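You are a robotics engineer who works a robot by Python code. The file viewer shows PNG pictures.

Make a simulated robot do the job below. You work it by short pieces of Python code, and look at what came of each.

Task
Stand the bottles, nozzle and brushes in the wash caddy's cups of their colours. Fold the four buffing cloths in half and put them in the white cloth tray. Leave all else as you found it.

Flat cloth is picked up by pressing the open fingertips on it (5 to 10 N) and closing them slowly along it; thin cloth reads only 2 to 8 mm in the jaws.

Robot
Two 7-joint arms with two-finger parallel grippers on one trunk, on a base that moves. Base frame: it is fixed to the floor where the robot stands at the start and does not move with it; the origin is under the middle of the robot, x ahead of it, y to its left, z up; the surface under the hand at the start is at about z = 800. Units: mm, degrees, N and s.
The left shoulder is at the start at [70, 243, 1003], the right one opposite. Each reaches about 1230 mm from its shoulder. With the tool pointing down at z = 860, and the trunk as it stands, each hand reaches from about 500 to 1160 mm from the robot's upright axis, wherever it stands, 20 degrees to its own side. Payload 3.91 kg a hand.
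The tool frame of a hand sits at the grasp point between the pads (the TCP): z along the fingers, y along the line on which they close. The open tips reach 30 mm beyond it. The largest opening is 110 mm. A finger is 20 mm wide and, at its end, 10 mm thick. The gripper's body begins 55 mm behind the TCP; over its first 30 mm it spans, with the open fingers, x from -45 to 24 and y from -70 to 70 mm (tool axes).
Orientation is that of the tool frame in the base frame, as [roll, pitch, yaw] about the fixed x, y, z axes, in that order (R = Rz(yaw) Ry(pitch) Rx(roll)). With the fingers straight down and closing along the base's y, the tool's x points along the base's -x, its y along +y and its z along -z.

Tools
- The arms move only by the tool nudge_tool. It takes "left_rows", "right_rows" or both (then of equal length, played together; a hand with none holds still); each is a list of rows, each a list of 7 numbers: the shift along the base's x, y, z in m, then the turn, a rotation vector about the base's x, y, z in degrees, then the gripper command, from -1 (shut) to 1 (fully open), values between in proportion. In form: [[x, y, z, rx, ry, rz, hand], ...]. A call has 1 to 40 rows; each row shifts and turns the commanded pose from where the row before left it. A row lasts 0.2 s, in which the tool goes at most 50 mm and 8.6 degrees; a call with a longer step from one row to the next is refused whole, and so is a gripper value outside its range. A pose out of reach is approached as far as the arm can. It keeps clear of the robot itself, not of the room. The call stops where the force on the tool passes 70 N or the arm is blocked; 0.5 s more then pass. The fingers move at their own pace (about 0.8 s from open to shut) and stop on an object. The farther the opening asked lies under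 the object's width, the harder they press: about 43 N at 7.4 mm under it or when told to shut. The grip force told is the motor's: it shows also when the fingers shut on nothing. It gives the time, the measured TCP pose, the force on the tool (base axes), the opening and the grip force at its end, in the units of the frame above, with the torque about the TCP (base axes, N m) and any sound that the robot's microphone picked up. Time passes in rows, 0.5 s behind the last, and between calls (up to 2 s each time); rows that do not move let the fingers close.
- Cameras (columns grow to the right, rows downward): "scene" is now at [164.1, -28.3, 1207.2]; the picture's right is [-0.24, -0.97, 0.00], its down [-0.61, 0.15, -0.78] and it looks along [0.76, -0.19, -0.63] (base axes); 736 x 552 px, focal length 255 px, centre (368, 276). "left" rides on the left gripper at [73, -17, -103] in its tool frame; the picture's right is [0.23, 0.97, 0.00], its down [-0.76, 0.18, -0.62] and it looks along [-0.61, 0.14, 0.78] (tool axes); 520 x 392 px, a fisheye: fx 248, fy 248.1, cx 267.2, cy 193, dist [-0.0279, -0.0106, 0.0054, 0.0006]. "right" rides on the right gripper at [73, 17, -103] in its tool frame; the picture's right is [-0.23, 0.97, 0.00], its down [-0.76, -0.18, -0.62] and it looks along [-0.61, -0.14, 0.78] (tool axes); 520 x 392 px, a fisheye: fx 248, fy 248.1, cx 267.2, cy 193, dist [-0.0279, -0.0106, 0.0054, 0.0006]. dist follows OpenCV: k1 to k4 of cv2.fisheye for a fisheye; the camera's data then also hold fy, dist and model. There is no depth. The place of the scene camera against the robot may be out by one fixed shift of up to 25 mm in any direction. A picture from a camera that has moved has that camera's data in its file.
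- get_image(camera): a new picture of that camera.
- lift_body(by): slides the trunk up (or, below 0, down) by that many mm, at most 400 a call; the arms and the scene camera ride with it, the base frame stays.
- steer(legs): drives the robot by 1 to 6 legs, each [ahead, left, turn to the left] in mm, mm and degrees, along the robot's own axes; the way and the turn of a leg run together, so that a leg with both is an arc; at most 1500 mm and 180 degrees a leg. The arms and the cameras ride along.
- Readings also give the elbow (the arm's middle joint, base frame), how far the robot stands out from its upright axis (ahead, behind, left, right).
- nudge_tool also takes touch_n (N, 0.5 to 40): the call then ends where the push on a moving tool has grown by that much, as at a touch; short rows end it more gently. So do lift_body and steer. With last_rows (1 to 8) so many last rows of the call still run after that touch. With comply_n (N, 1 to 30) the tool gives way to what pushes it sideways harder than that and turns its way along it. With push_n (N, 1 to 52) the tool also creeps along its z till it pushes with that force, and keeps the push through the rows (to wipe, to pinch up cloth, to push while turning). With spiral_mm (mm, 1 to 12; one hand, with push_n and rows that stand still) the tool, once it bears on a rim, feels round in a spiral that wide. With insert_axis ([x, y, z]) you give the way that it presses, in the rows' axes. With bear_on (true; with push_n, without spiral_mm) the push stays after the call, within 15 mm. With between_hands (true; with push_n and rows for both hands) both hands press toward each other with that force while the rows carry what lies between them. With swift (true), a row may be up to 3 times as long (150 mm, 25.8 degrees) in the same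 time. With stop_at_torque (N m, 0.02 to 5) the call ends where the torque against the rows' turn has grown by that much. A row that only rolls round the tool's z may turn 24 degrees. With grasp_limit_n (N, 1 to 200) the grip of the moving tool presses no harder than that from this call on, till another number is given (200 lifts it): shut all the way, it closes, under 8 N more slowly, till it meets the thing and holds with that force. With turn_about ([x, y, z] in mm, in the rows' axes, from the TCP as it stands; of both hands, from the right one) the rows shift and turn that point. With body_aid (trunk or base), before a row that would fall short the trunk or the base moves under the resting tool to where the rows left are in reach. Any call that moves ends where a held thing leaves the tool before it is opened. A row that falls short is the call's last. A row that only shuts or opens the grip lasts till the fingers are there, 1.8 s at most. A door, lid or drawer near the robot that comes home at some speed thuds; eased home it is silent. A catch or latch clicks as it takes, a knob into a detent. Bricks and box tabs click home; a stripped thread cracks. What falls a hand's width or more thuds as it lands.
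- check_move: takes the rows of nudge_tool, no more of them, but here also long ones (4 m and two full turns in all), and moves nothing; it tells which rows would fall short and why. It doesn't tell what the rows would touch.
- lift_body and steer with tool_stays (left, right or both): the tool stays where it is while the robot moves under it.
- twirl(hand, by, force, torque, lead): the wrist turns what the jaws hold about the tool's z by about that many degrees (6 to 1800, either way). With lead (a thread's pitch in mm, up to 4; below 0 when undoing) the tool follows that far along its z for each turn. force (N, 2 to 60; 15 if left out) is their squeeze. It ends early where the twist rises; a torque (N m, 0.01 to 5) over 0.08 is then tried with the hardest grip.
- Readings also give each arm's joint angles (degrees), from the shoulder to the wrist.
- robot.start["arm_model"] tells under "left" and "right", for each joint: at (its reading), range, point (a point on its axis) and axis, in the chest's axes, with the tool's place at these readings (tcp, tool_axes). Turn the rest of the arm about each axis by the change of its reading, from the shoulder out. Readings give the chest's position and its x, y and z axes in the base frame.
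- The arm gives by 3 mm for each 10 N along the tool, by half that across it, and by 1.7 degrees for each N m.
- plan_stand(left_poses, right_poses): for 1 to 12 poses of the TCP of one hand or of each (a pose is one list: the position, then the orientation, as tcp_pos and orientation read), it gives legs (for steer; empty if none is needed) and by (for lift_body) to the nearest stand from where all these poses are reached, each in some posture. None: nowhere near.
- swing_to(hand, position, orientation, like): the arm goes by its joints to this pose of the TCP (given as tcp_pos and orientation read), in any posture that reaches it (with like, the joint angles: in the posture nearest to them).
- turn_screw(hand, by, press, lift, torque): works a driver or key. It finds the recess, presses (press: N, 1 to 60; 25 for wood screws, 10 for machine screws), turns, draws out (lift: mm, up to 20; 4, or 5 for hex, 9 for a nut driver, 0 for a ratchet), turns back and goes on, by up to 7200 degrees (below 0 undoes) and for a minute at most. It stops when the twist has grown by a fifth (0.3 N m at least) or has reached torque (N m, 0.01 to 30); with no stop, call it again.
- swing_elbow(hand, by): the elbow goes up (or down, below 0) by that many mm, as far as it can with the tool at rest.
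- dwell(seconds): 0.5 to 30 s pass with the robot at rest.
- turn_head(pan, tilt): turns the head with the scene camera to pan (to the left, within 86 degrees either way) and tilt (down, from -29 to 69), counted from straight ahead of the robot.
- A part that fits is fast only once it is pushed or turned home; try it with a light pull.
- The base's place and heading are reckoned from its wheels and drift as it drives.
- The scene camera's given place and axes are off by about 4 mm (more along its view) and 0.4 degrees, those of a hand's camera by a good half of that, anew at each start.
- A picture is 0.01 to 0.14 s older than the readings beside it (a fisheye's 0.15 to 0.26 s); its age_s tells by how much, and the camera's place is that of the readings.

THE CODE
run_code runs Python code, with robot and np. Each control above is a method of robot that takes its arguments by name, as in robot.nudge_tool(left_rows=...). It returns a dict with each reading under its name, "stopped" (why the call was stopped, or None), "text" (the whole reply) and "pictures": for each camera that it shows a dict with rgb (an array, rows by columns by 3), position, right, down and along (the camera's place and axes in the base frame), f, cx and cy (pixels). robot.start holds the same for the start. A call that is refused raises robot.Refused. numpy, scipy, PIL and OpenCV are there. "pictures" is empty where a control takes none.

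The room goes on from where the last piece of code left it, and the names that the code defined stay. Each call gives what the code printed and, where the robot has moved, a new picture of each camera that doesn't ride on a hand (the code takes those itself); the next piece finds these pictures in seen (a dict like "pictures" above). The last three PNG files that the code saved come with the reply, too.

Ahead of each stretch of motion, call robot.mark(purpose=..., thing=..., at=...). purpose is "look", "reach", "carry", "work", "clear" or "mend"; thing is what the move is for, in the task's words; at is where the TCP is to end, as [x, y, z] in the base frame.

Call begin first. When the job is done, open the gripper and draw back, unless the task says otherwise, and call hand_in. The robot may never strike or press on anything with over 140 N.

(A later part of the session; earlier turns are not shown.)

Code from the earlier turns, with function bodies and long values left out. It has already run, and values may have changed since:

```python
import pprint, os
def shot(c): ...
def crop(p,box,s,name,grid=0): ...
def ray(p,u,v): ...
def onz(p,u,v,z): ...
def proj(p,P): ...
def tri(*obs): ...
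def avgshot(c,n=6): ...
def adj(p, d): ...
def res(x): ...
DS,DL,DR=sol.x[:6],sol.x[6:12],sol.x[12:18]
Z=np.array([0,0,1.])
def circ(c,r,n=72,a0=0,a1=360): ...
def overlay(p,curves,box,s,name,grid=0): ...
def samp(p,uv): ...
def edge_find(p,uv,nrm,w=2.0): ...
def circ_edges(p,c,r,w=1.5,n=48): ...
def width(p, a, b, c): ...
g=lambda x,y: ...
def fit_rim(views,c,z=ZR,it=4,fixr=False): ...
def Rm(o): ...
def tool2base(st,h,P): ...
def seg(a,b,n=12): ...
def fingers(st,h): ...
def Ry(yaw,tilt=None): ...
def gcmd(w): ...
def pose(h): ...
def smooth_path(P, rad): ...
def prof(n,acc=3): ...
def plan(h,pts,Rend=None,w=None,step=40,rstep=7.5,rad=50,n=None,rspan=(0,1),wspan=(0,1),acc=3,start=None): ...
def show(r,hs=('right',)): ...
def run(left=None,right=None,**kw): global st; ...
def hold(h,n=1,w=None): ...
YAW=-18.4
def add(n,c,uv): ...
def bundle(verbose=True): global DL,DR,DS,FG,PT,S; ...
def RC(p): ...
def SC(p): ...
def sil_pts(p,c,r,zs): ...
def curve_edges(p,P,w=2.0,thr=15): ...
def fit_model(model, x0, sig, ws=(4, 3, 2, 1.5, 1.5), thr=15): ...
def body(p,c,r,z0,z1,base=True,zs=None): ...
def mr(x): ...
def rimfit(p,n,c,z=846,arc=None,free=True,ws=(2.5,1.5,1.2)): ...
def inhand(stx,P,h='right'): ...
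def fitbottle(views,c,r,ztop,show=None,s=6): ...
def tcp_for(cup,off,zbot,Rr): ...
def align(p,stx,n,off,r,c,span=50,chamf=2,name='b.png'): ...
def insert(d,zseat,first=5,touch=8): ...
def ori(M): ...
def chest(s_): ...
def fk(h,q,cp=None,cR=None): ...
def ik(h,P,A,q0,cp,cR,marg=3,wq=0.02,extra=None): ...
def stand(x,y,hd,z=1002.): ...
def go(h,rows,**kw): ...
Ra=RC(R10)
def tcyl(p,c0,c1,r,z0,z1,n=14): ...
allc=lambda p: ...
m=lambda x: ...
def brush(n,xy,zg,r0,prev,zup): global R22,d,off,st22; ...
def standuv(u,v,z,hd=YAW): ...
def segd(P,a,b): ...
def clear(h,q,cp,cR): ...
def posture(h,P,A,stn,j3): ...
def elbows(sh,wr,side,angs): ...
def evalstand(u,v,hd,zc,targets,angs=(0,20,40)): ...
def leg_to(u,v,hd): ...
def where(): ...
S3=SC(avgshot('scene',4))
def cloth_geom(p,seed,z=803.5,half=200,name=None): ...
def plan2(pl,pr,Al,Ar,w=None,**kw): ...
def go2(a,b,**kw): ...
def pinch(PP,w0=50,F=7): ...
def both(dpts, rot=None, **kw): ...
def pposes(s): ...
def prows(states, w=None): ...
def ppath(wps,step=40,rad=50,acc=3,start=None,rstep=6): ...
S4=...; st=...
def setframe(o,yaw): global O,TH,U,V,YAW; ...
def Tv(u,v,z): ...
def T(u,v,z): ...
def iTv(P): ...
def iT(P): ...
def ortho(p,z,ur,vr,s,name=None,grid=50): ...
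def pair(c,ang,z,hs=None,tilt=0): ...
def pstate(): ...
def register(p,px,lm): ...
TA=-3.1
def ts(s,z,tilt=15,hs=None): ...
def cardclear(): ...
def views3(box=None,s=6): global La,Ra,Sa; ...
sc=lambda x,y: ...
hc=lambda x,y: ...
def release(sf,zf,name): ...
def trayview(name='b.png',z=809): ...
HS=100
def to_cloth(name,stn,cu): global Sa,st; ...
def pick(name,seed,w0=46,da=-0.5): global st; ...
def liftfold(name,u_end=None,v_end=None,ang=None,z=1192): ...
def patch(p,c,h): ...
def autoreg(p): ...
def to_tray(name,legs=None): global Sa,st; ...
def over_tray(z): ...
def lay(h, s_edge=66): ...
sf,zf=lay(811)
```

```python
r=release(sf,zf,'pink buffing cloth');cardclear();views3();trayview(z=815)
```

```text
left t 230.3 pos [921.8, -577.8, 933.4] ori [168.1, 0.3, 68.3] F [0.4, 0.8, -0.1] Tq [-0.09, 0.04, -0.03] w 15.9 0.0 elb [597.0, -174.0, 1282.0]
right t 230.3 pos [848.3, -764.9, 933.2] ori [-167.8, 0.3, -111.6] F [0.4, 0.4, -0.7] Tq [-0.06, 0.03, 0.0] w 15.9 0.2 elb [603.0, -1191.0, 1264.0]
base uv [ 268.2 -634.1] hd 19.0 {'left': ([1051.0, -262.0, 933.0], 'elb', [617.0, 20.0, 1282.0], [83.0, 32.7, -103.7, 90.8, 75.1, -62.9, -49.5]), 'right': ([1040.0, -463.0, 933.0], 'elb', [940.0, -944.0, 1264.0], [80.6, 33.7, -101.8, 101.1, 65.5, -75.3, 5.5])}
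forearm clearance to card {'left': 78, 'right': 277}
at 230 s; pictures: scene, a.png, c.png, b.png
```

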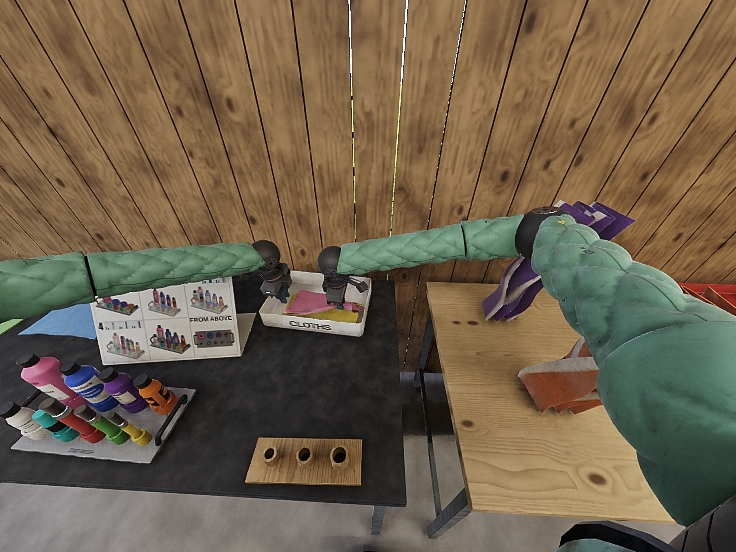

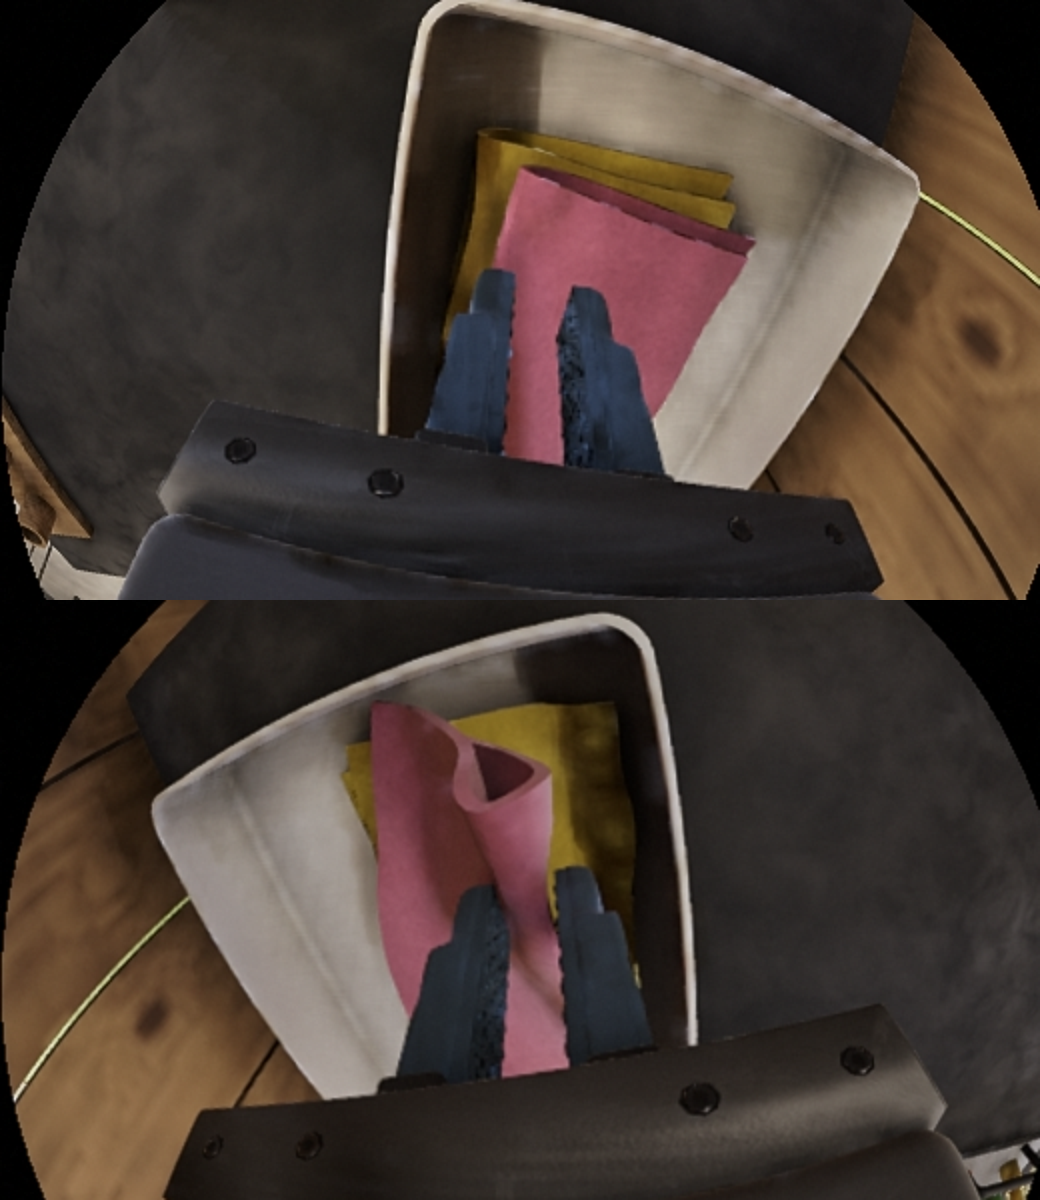

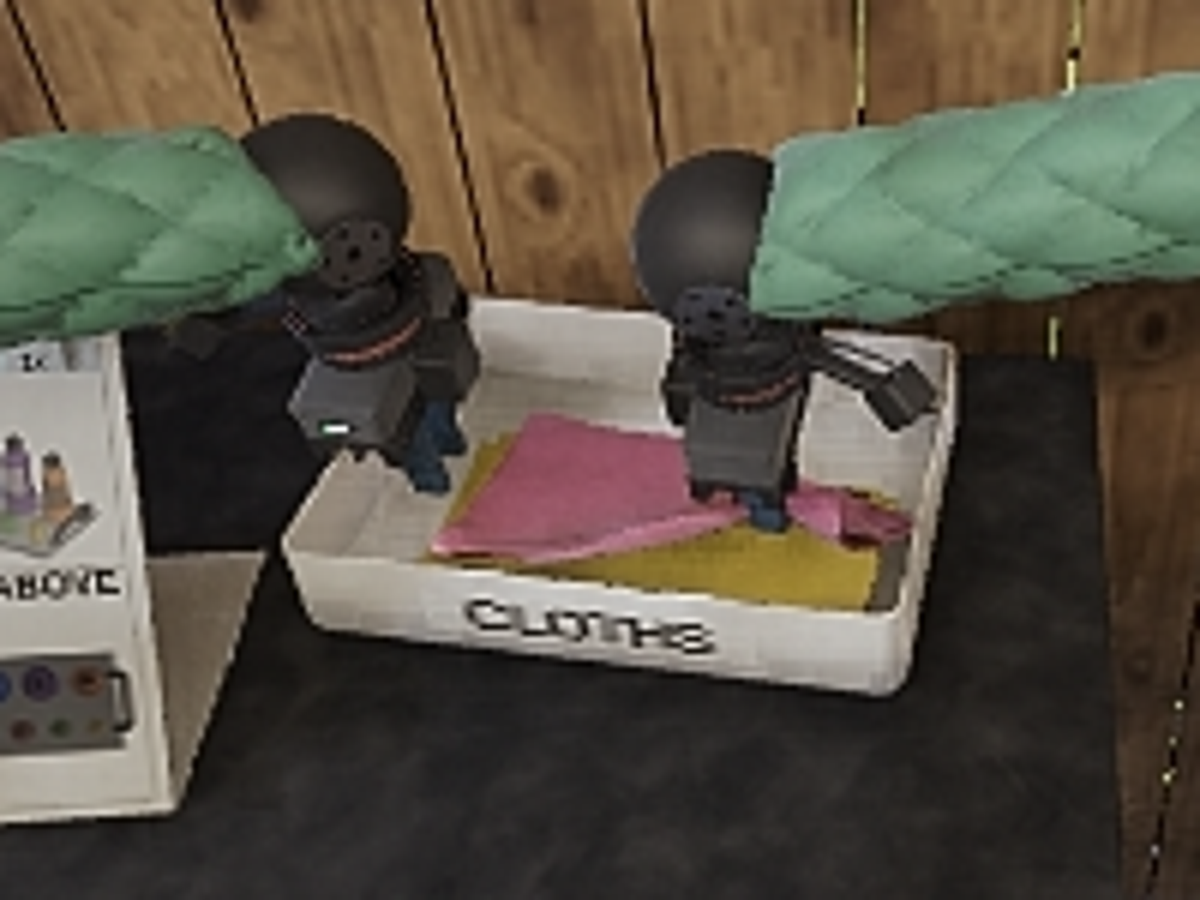

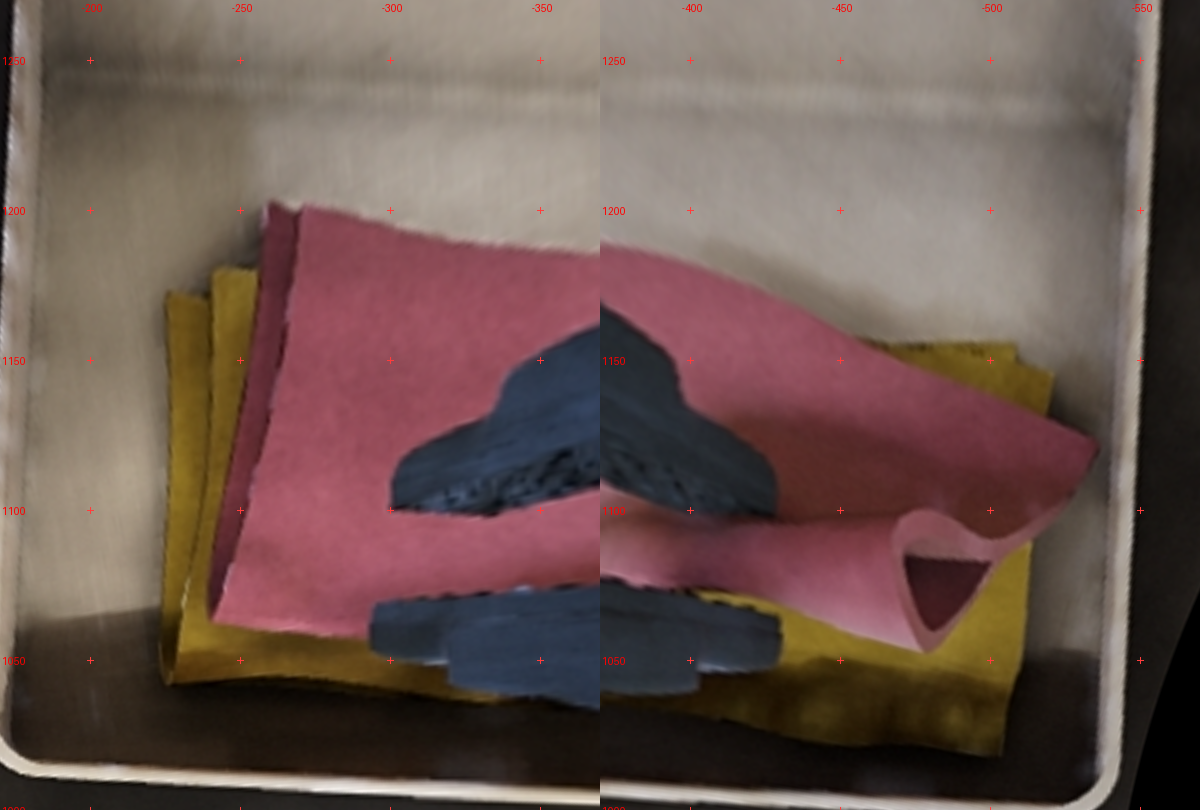

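```python
views3()
crop(Ra,(150,20,360,260),5,'a.png',10);crop(Sa,(275,265,385,335),12,'b.png',10)
os.remove('c.png')
print(proj(Ra,tool2base(st,'right',[[0,0,30],[10,0,30],[-10,0,30],[40,0,30]])))
```

```text
[[265.5 150.4]
 [261.3 135.5]
 [269.3 164.5]
 [247.5  85.9]]
at 230 s; pictures: a.png, b.png
```

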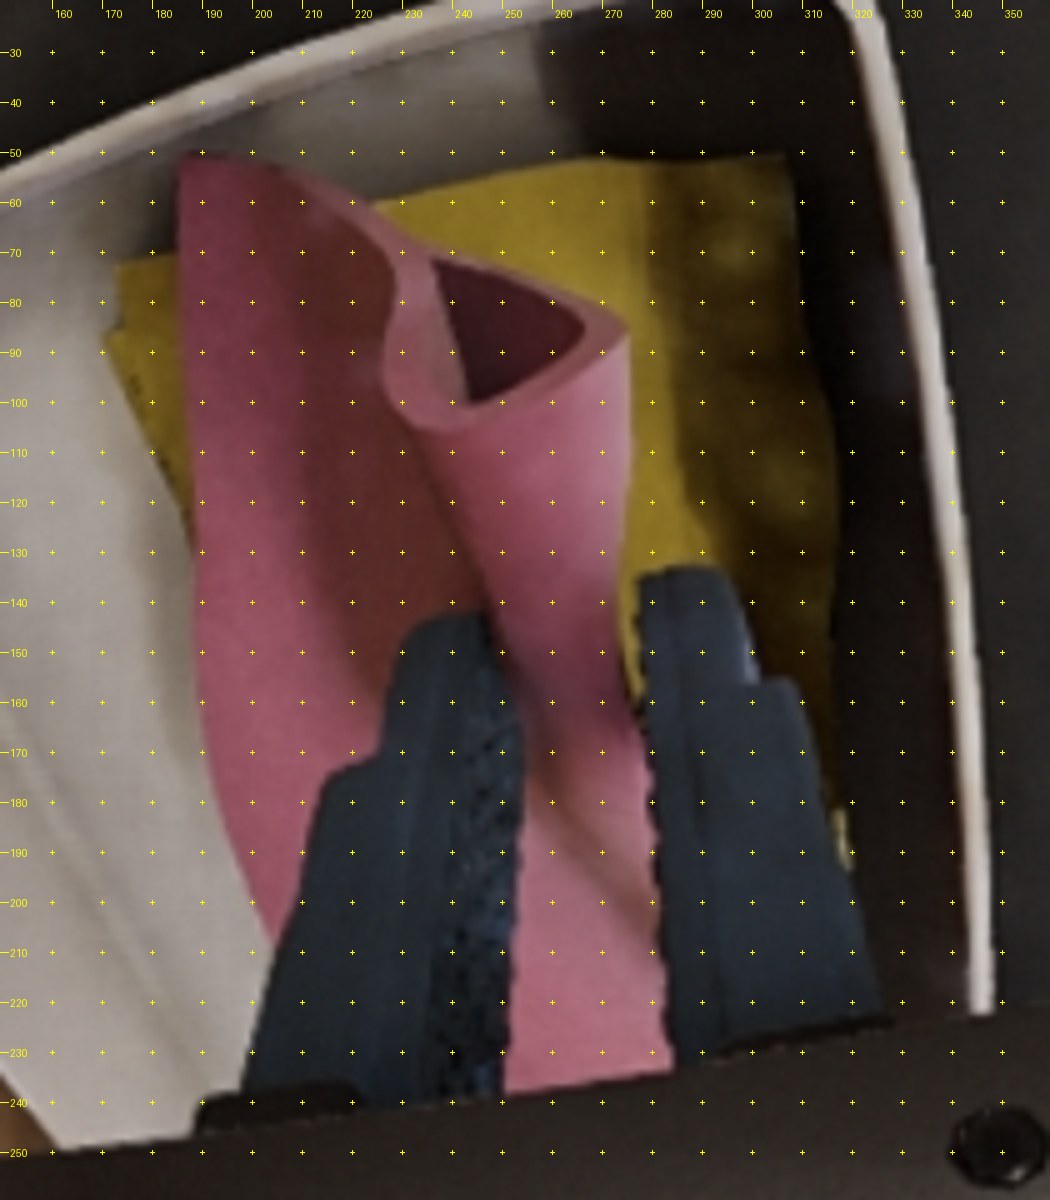

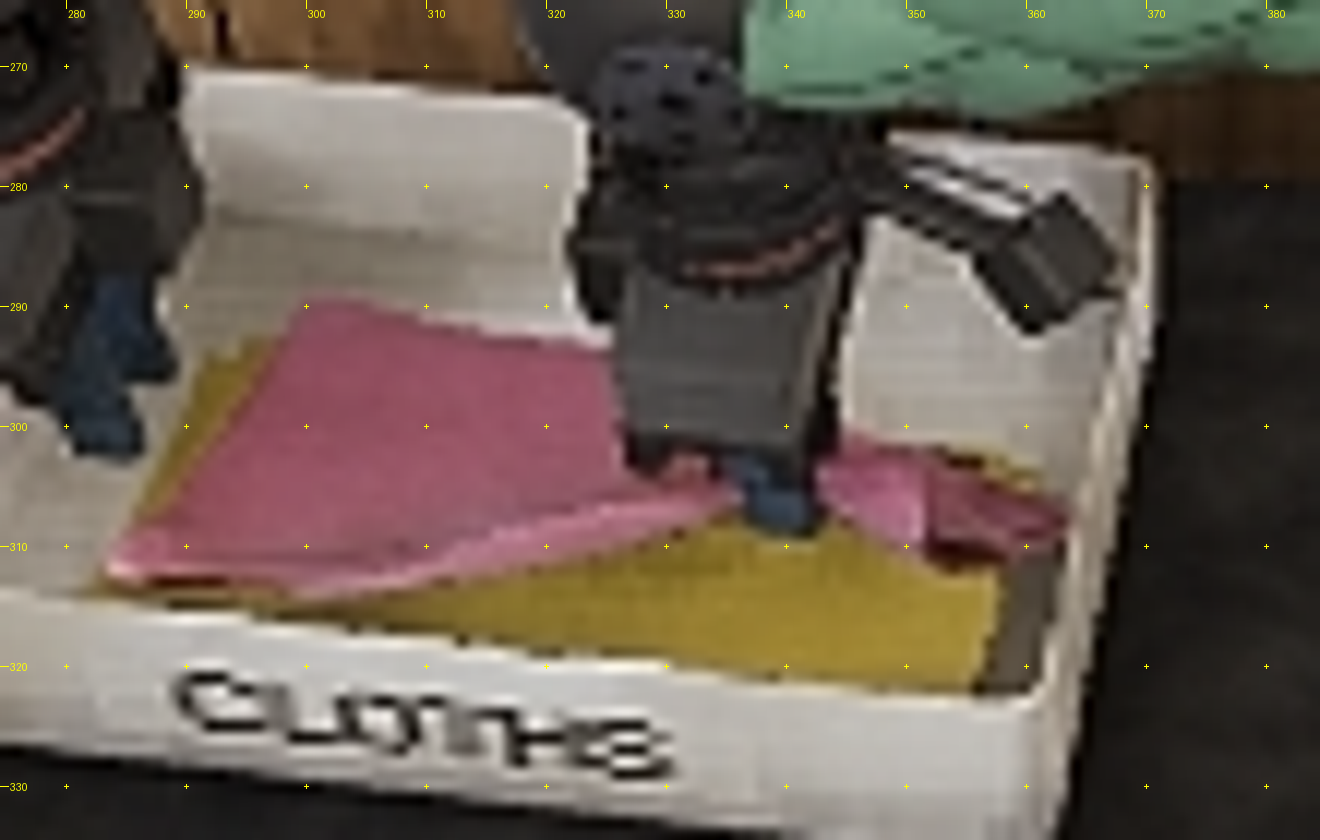

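```python
for n,a,b in (('far-right corner',(363.3,308),(186,50.7)),('loop near pt',(351.6,310.3),(275,86)),('loop far pt',(351.5,303),(232,104))):
    x=tri((Sa,*a),(Ra,*b));print(n,iT(x[0]),x[1])
for n,a,b in (('fold-left',(283.3,312),hc(523,166)),('far-left',(300,289),hc(748,255))):
    x=tri((Sa,*a),(La,*b));print(n,iT(x[0]),x[1])
p,A=pose('right');print('right tips',iT(p+A[:,2]*30))
```

```text
far-right corner [1115.1 -534.4  825.7] [1.6, 1.6]
loop near pt [1031.2 -499.8  897.7] [2.1, 2.1]
loop far pt [1052.1 -498.   911. ] [1.0, 1.0]
fold-left [1062.9 -238.1  826.6] [2.0, 2.0]
far-left [1191.6 -264.3  828.4] [1.8, 1.8]
right tips [1046.4 -462.8  903.9]
at 230 s; pictures: none, as the robot has not moved
```

```python
def tips(h): p,A=pose(h);return iT(p+A[:,2]*30)
def handpose(h,tip,ang,tilt):
    a=np.radians(ang);A=Ry(YAW+ang-(90 if h=='left' else -90),-tilt*Tv(-np.sin(a),np.cos(a),0));return T(*tip)-A[:,2]*30,A
robot.mark(purpose='mend',thing='pink buffing cloth',at=T(1040,-474,868).tolist())
r=run(right=hold('right',1,0))
if r['right_width']>2.5:
    P,A=handpose('right',(1043,-474,840),TA,10)
    r=go('right',plan('right',[P],A,step=12,acc=2))
print(tips('right'));views3();trayview(z=820)
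```

```text
right t 231.4 pos [848.6, -765.5, 933.1] ori [-168.0, 0.2, -111.6] F [0.2, 0.4, -0.6] Tq [-0.06, 0.0, 0.0] w 4.4 26.9 elb [603.0, -1192.0, 1264.0]
right t 233.5 pos [842.0, -774.6, 869.3] ori [-169.9, 0.2, -111.1] F [0.1, 0.2, 0.2] Tq [-0.03, -0.01, 0.01] w 4.4 26.9 elb [597.0, -1190.0, 1233.0]
[1042.4 -473.9  839.8]
at 234 s; pictures: scene, a.png, c.png, b.png
```

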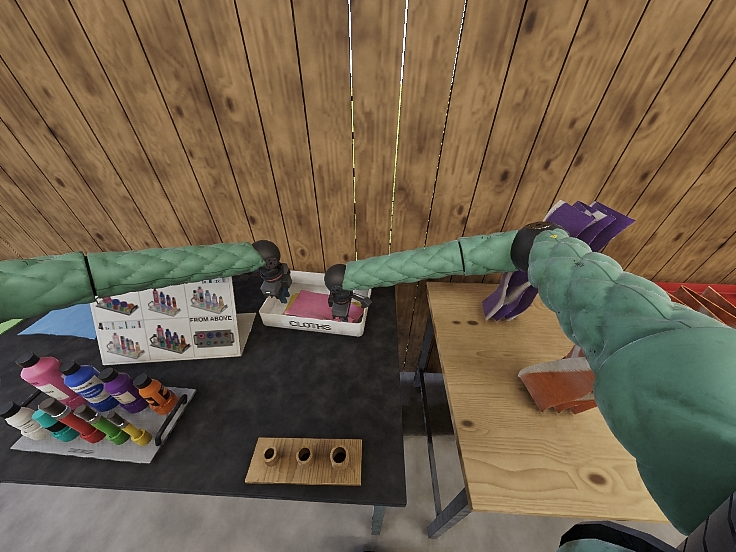

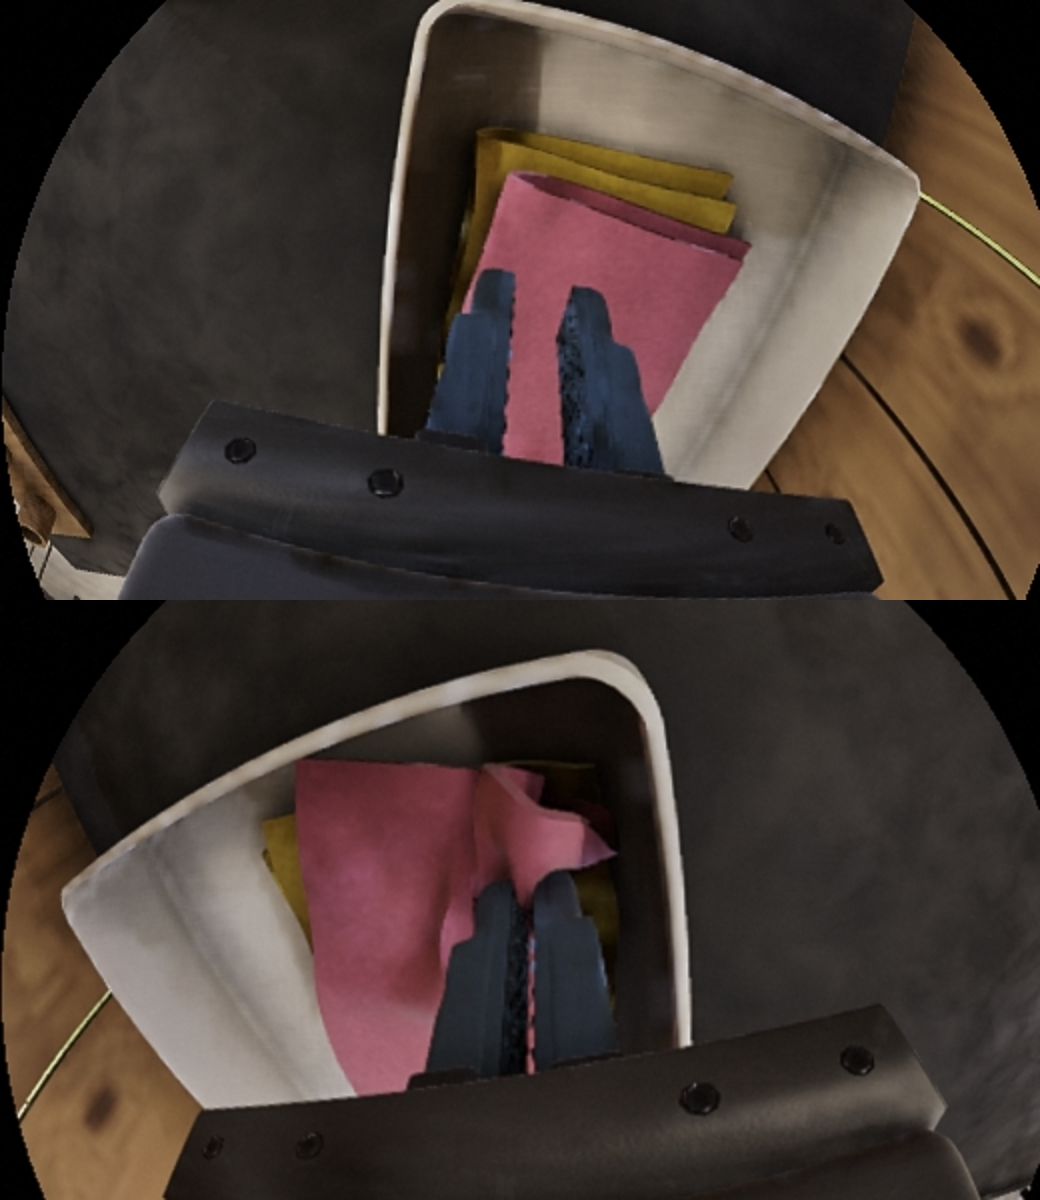

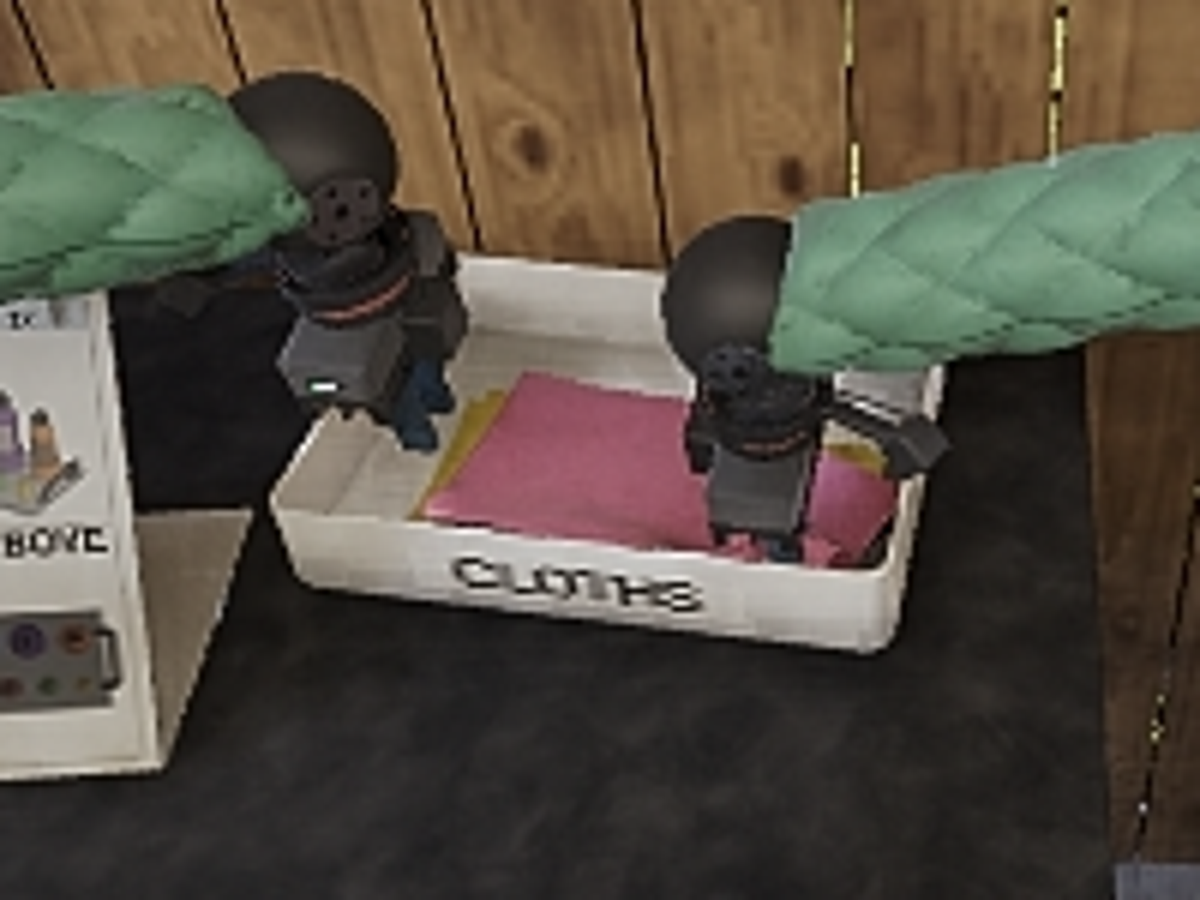

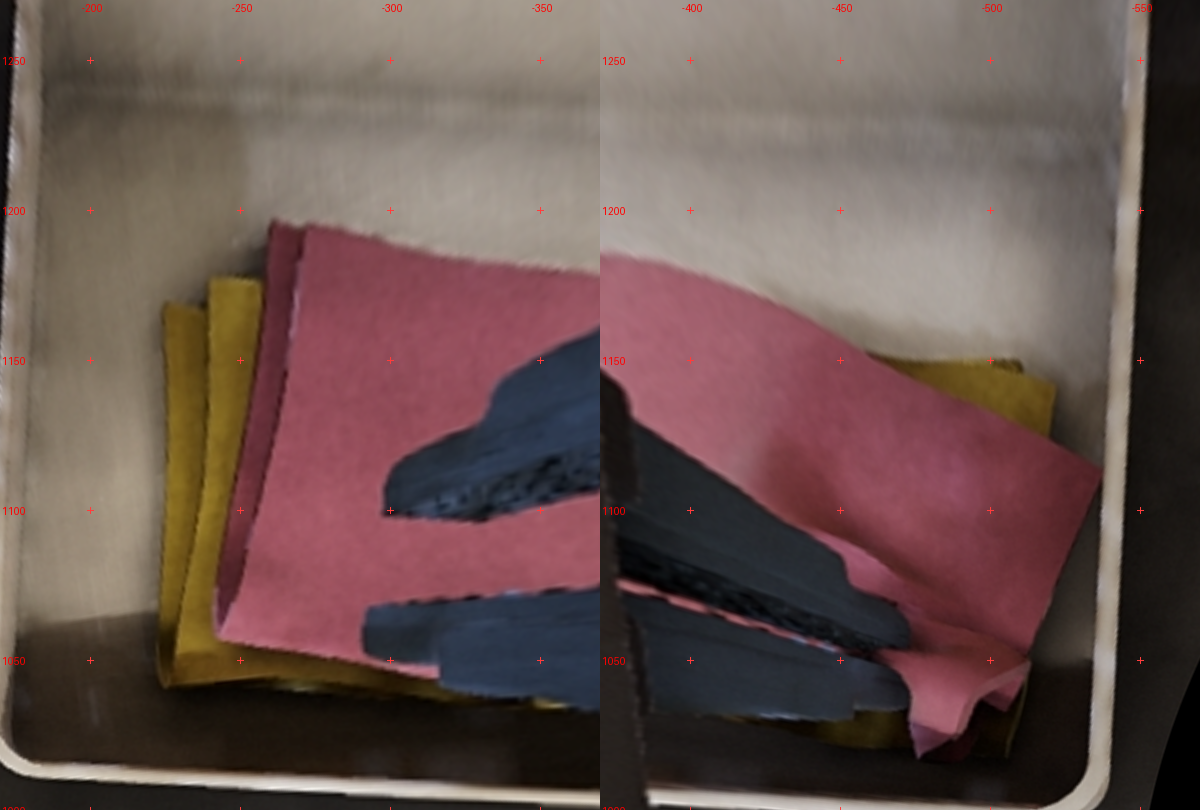

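```python
Lprev=La
P,A=handpose('left',(1069,-284,846),-9,2)
robot.mark(purpose='mend',thing='pink buffing cloth',at=(P-[0,0,25]).tolist())
rows=plan('left',[P+[0,0,35],P],A,step=16,acc=2,rad=20)
for x in rows: x[6]=gcmd(44)
r=go('left',rows);cardclear();print(tips('left'))
La=adj(avgshot('left',3),DL)
crop(Lprev,(210,40,400,200),6,'a.png',10);crop(La,(160,20,440,240),5,'b.png',10)
```

```text
left t 235.2 pos [929.9, -605.2, 876.4] ori [178.0, 0.0, 62.7] F [0.3, 0.7, 0.2] Tq [-0.09, 0.04, 0.0] w 44.0 0.0 elb [622.0, -234.0, 1254.0]
forearm clearance to card {'left': 64, 'right': 281}
[1068.6 -285.5  846.4]
at 235 s; pictures: scene, a.png, b.png
```

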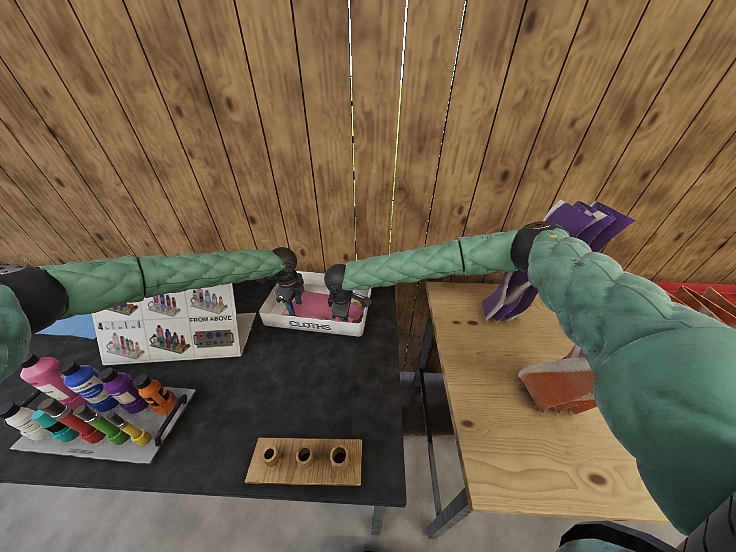

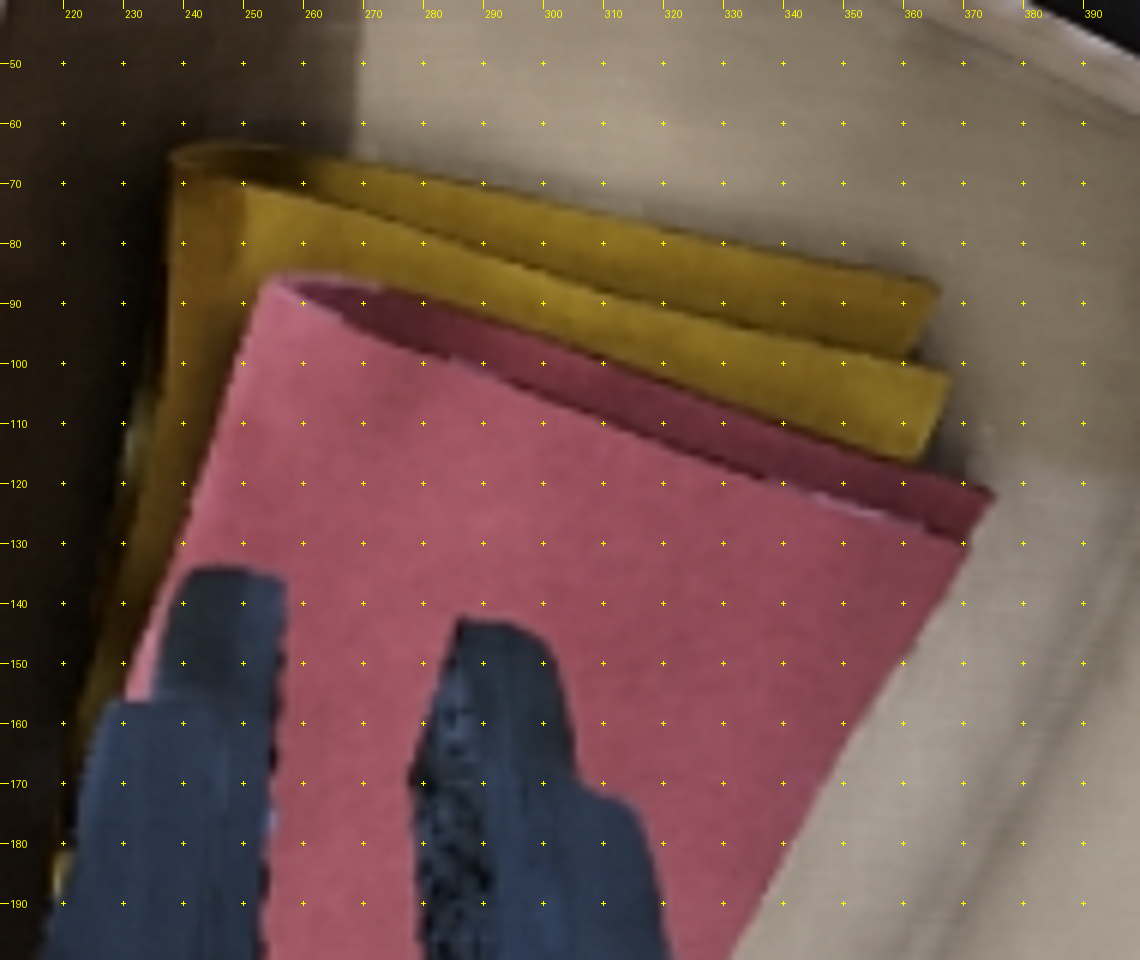

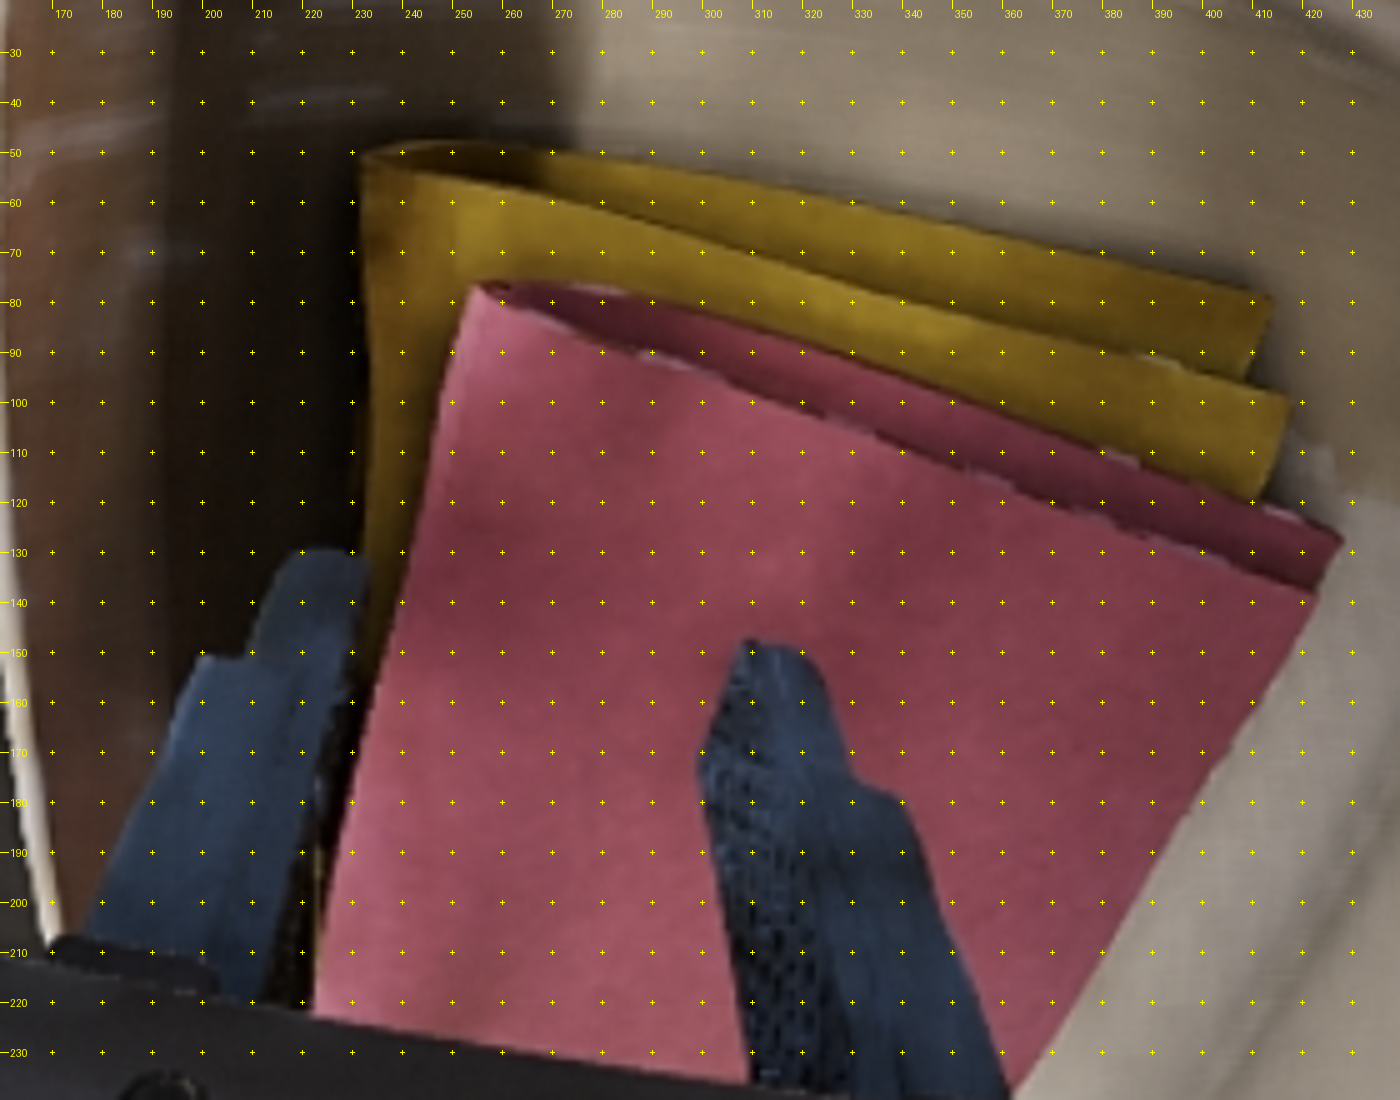

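```python
f1=lambda x,y:(209.5+x/6,39.5+y/6);f2=lambda x,y:(159.5+x/5,19.5+y/5)
for n,a,b in (('y bottom corner',(941,287),(1274,296)),('y top corner',(951,375),(1291,398)),('p bottom corner',(997,493),(1345,538)),('p top corner',(971,545),(1320,597)),('y fold',(170,155),(361,155)),('p fold',(265,283),(472,287))):
    x=tri((Lprev,*f1(*a)),(La,*f2(*b)));print(n,iT(x[0]),x[1])
for z in (822,827):
    print(z,[iT(onz(La,*f2(*b),z))[:2] for b in ((440,400),(408,580),(372,700),(340,860),(313,1010))])
# height of the pink top near the far finger by photo-consistency
for (u,v) in ((1075,-265),(1095,-272),(1120,-285)):
    sc_=[]
    for z in np.arange(810,842,1.):
        a=ortho(Lprev,z,(u-12,u+12),(v-10,v+10),2).astype(float).mean(-1);b=ortho(La,z,(u-12,u+12),(v-10,v+10),2).astype(float).mean(-1)
        sc_.append((round(float(np.corrcoef(a.ravel(),b.ravel())[0,1]),2),z))
    print(u,v,sorted(sc_)[-3:])
```

```text
y bottom corner [1176.7 -226.1  810.3] [0.3, 0.3]
y top corner [1183.3 -241.5  812.7] [0.4, 0.4]
p bottom corner [1195.1 -259.5  822.9] [0.6, 0.6]
p top corner [1168.9 -259.2  851.5] [0.6, 0.6]
y fold [1041.  -225.4  817.7] [0.1, 0.1]
p fold [1055.9 -241.3  826.3] [0.0, 0.0]
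822 [array([1052.5, -257.8]), array([1049. , -284.3]), array([1044. , -304.1]), array([1038.5, -334.5]), array([1032.4, -369.4])]
827 [array([1052.7, -256.2]), array([1049.3, -281.9]), array([1044.4, -301.1]), array([1039.1, -330.5]), array([1033.1, -364.2])]
1075 -265 [(0.6, np.float64(828.0)), (0.6, np.float64(829.0)), (0.61, np.float64(827.0))]
1095 -272 [(0.69, np.float64(838.0)), (0.72, np.float64(839.0)), (0.72, np.float64(840.0))]
1120 -285 [(0.7, np.float64(812.0)), (0.74, np.float64(811.0)), (0.77, np.float64(810.0))]
at 235 s; pictures: none, as the robot has not moved
```

```python
d1=Tv(-2,0,-14)/1000
rows=[[*d1,0,0,0,gcmd(44)]]+[[0,0,-.003,0,0,0,gcmd(44)]]*5
r=run(left=rows,touch_n=2.5);print(tips('left'))
La=adj(avgshot('left',2),DL);crop(La,(160,20,440,240),4,'a.png',10)
```

```text
left t 237.4 pos [929.1, -604.8, 851.0] ori [178.0, -0.1, 62.7] F [0.0, 0.8, 2.1] Tq [-0.07, 0.04, 0.01] w 44.0 0.1 elb [621.0, -239.0, 1238.0]
STOPPED stopped in row 6 (left hand): the force on the tool changed by as much as was asked; the commanded pose now lies on the row's line, as far along as the tool got
[1067.8 -285.3  821. ]
at 237 s; pictures: scene, a.png
```

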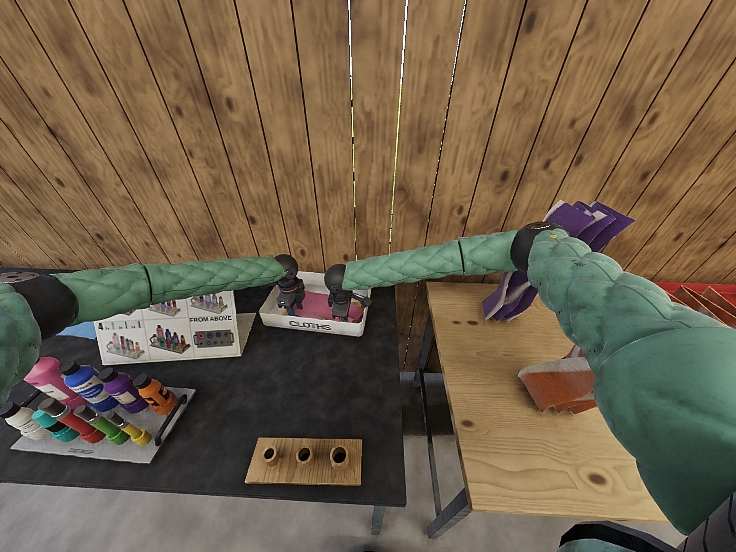

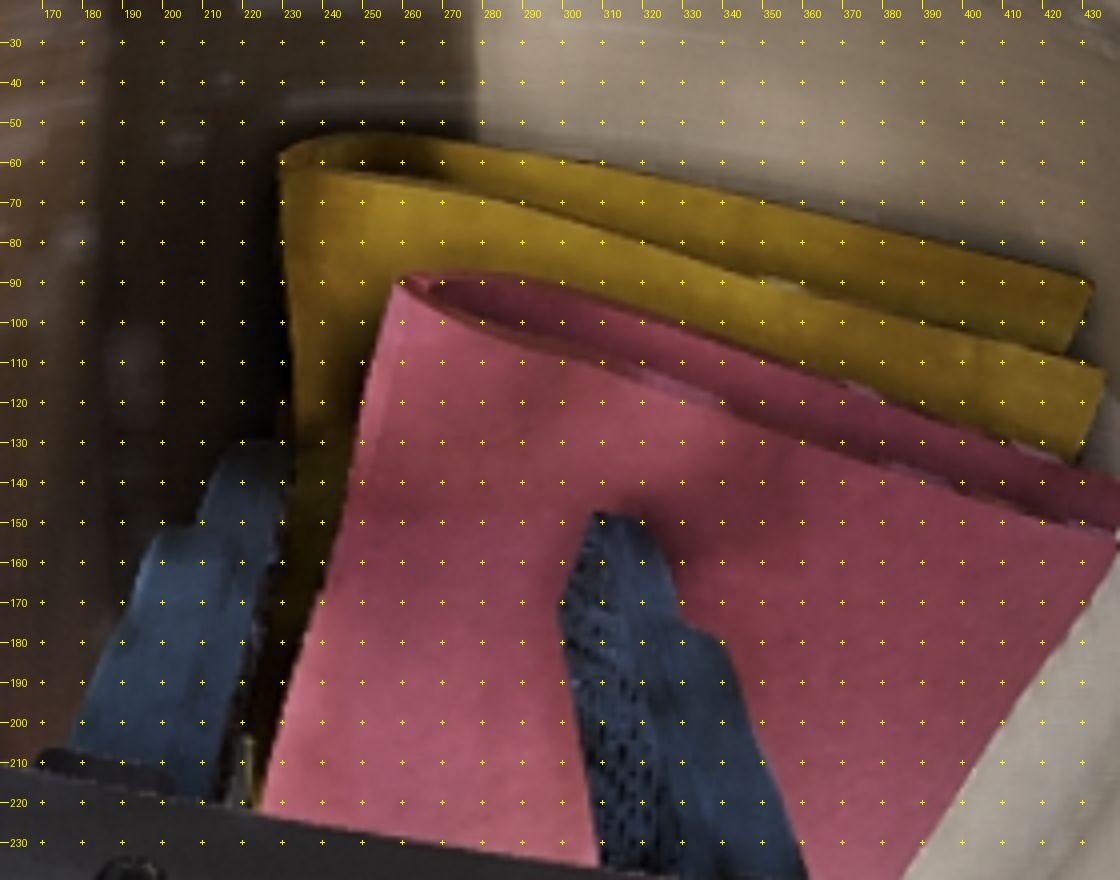

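```python
ax=Tv(-np.sin(np.radians(-9)),np.cos(np.radians(-9)),0);fw=Tv(np.cos(np.radians(-9)),np.sin(np.radians(-9)),0)
rows=[[*((fw*1.8+Z*1.8)/1000),*(ax*3.5),gcmd(44)]]+[[*(fw*4/1000),0,0,0,gcmd(w)] for w in (36,28,20)]
r=run(left=rows);print(tips('left'))
La=adj(avgshot('left',2),DL);crop(La,(160,20,440,240),4,'a.png',10)
```

```text
left t 238.7 pos [940.4, -611.1, 852.8] ori [-178.5, 0.1, 62.7] F [-0.1, 1.1, 1.8] Tq [-0.06, 0.08, 0.01] w 18.1 0.3 elb [628.0, -260.0, 1236.0]
[1078.6 -287.6  822.8]
at 239 s; pictures: scene, a.png
```

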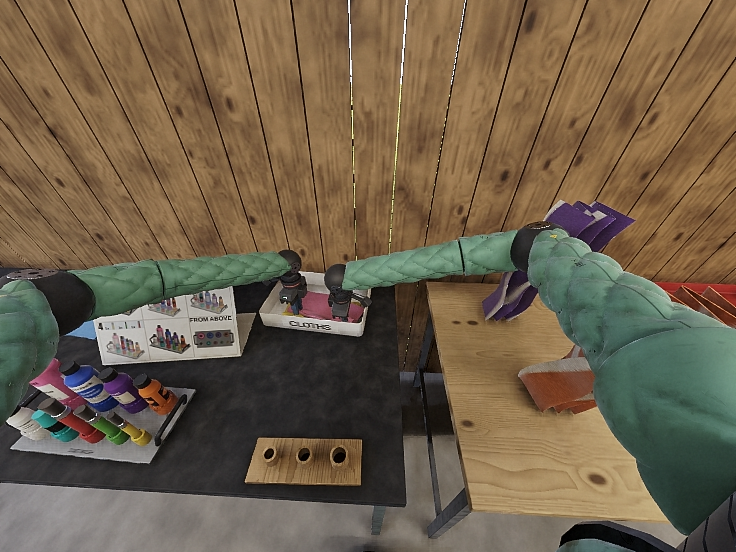

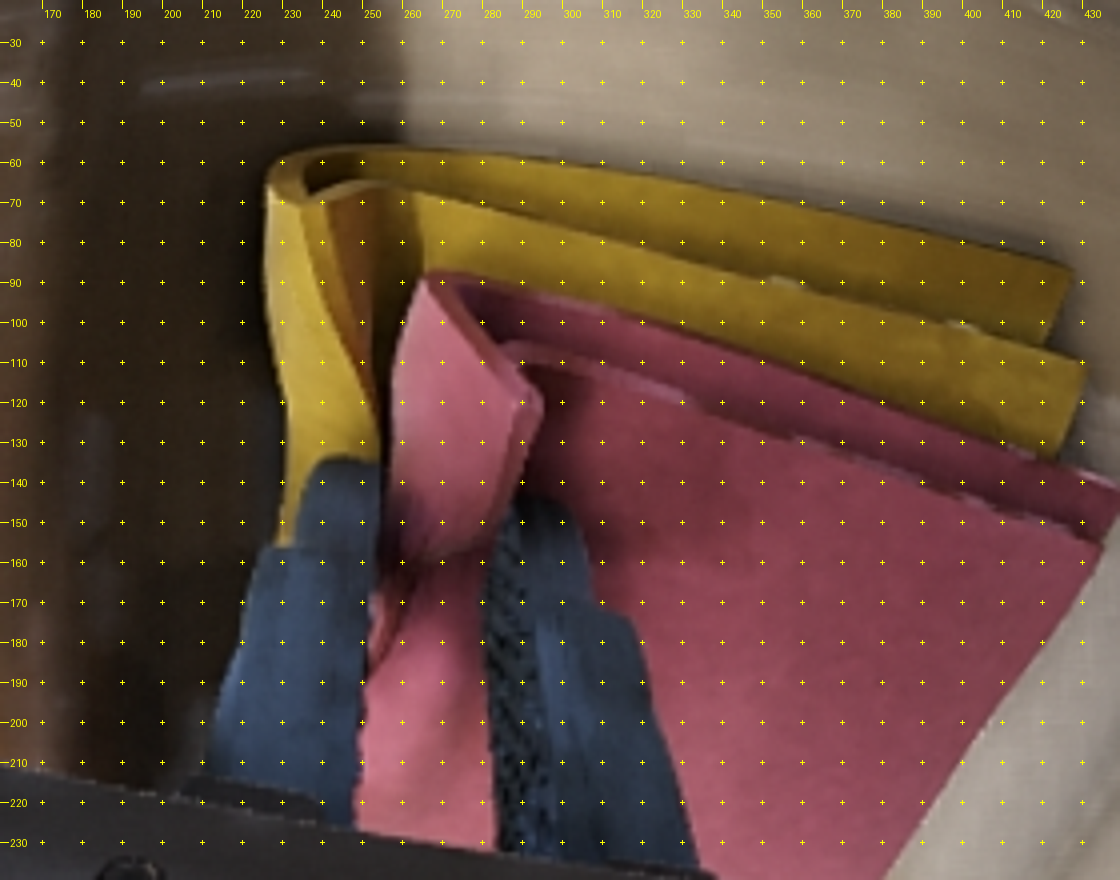

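```python
rows=[[0,0,.005,0,0,0,gcmd(18)]]+hold('left',1,18)+hold('left',1,0)
r=run(left=rows);print(tips('left'))
La=adj(avgshot('left',2),DL);crop(La,(160,20,440,240),4,'a.png',10)
```

```text
left t 244.4 pos [940.8, -610.8, 857.6] ori [-178.7, 0.0, 62.7] F [0.0, 0.6, 0.5] Tq [-0.08, 0.02, -0.01] w 7.8 7.3 elb [628.0, -258.1, 1238.0]
[1079.  -287.1  827.6]
at 244 s; pictures: scene, a.png
```

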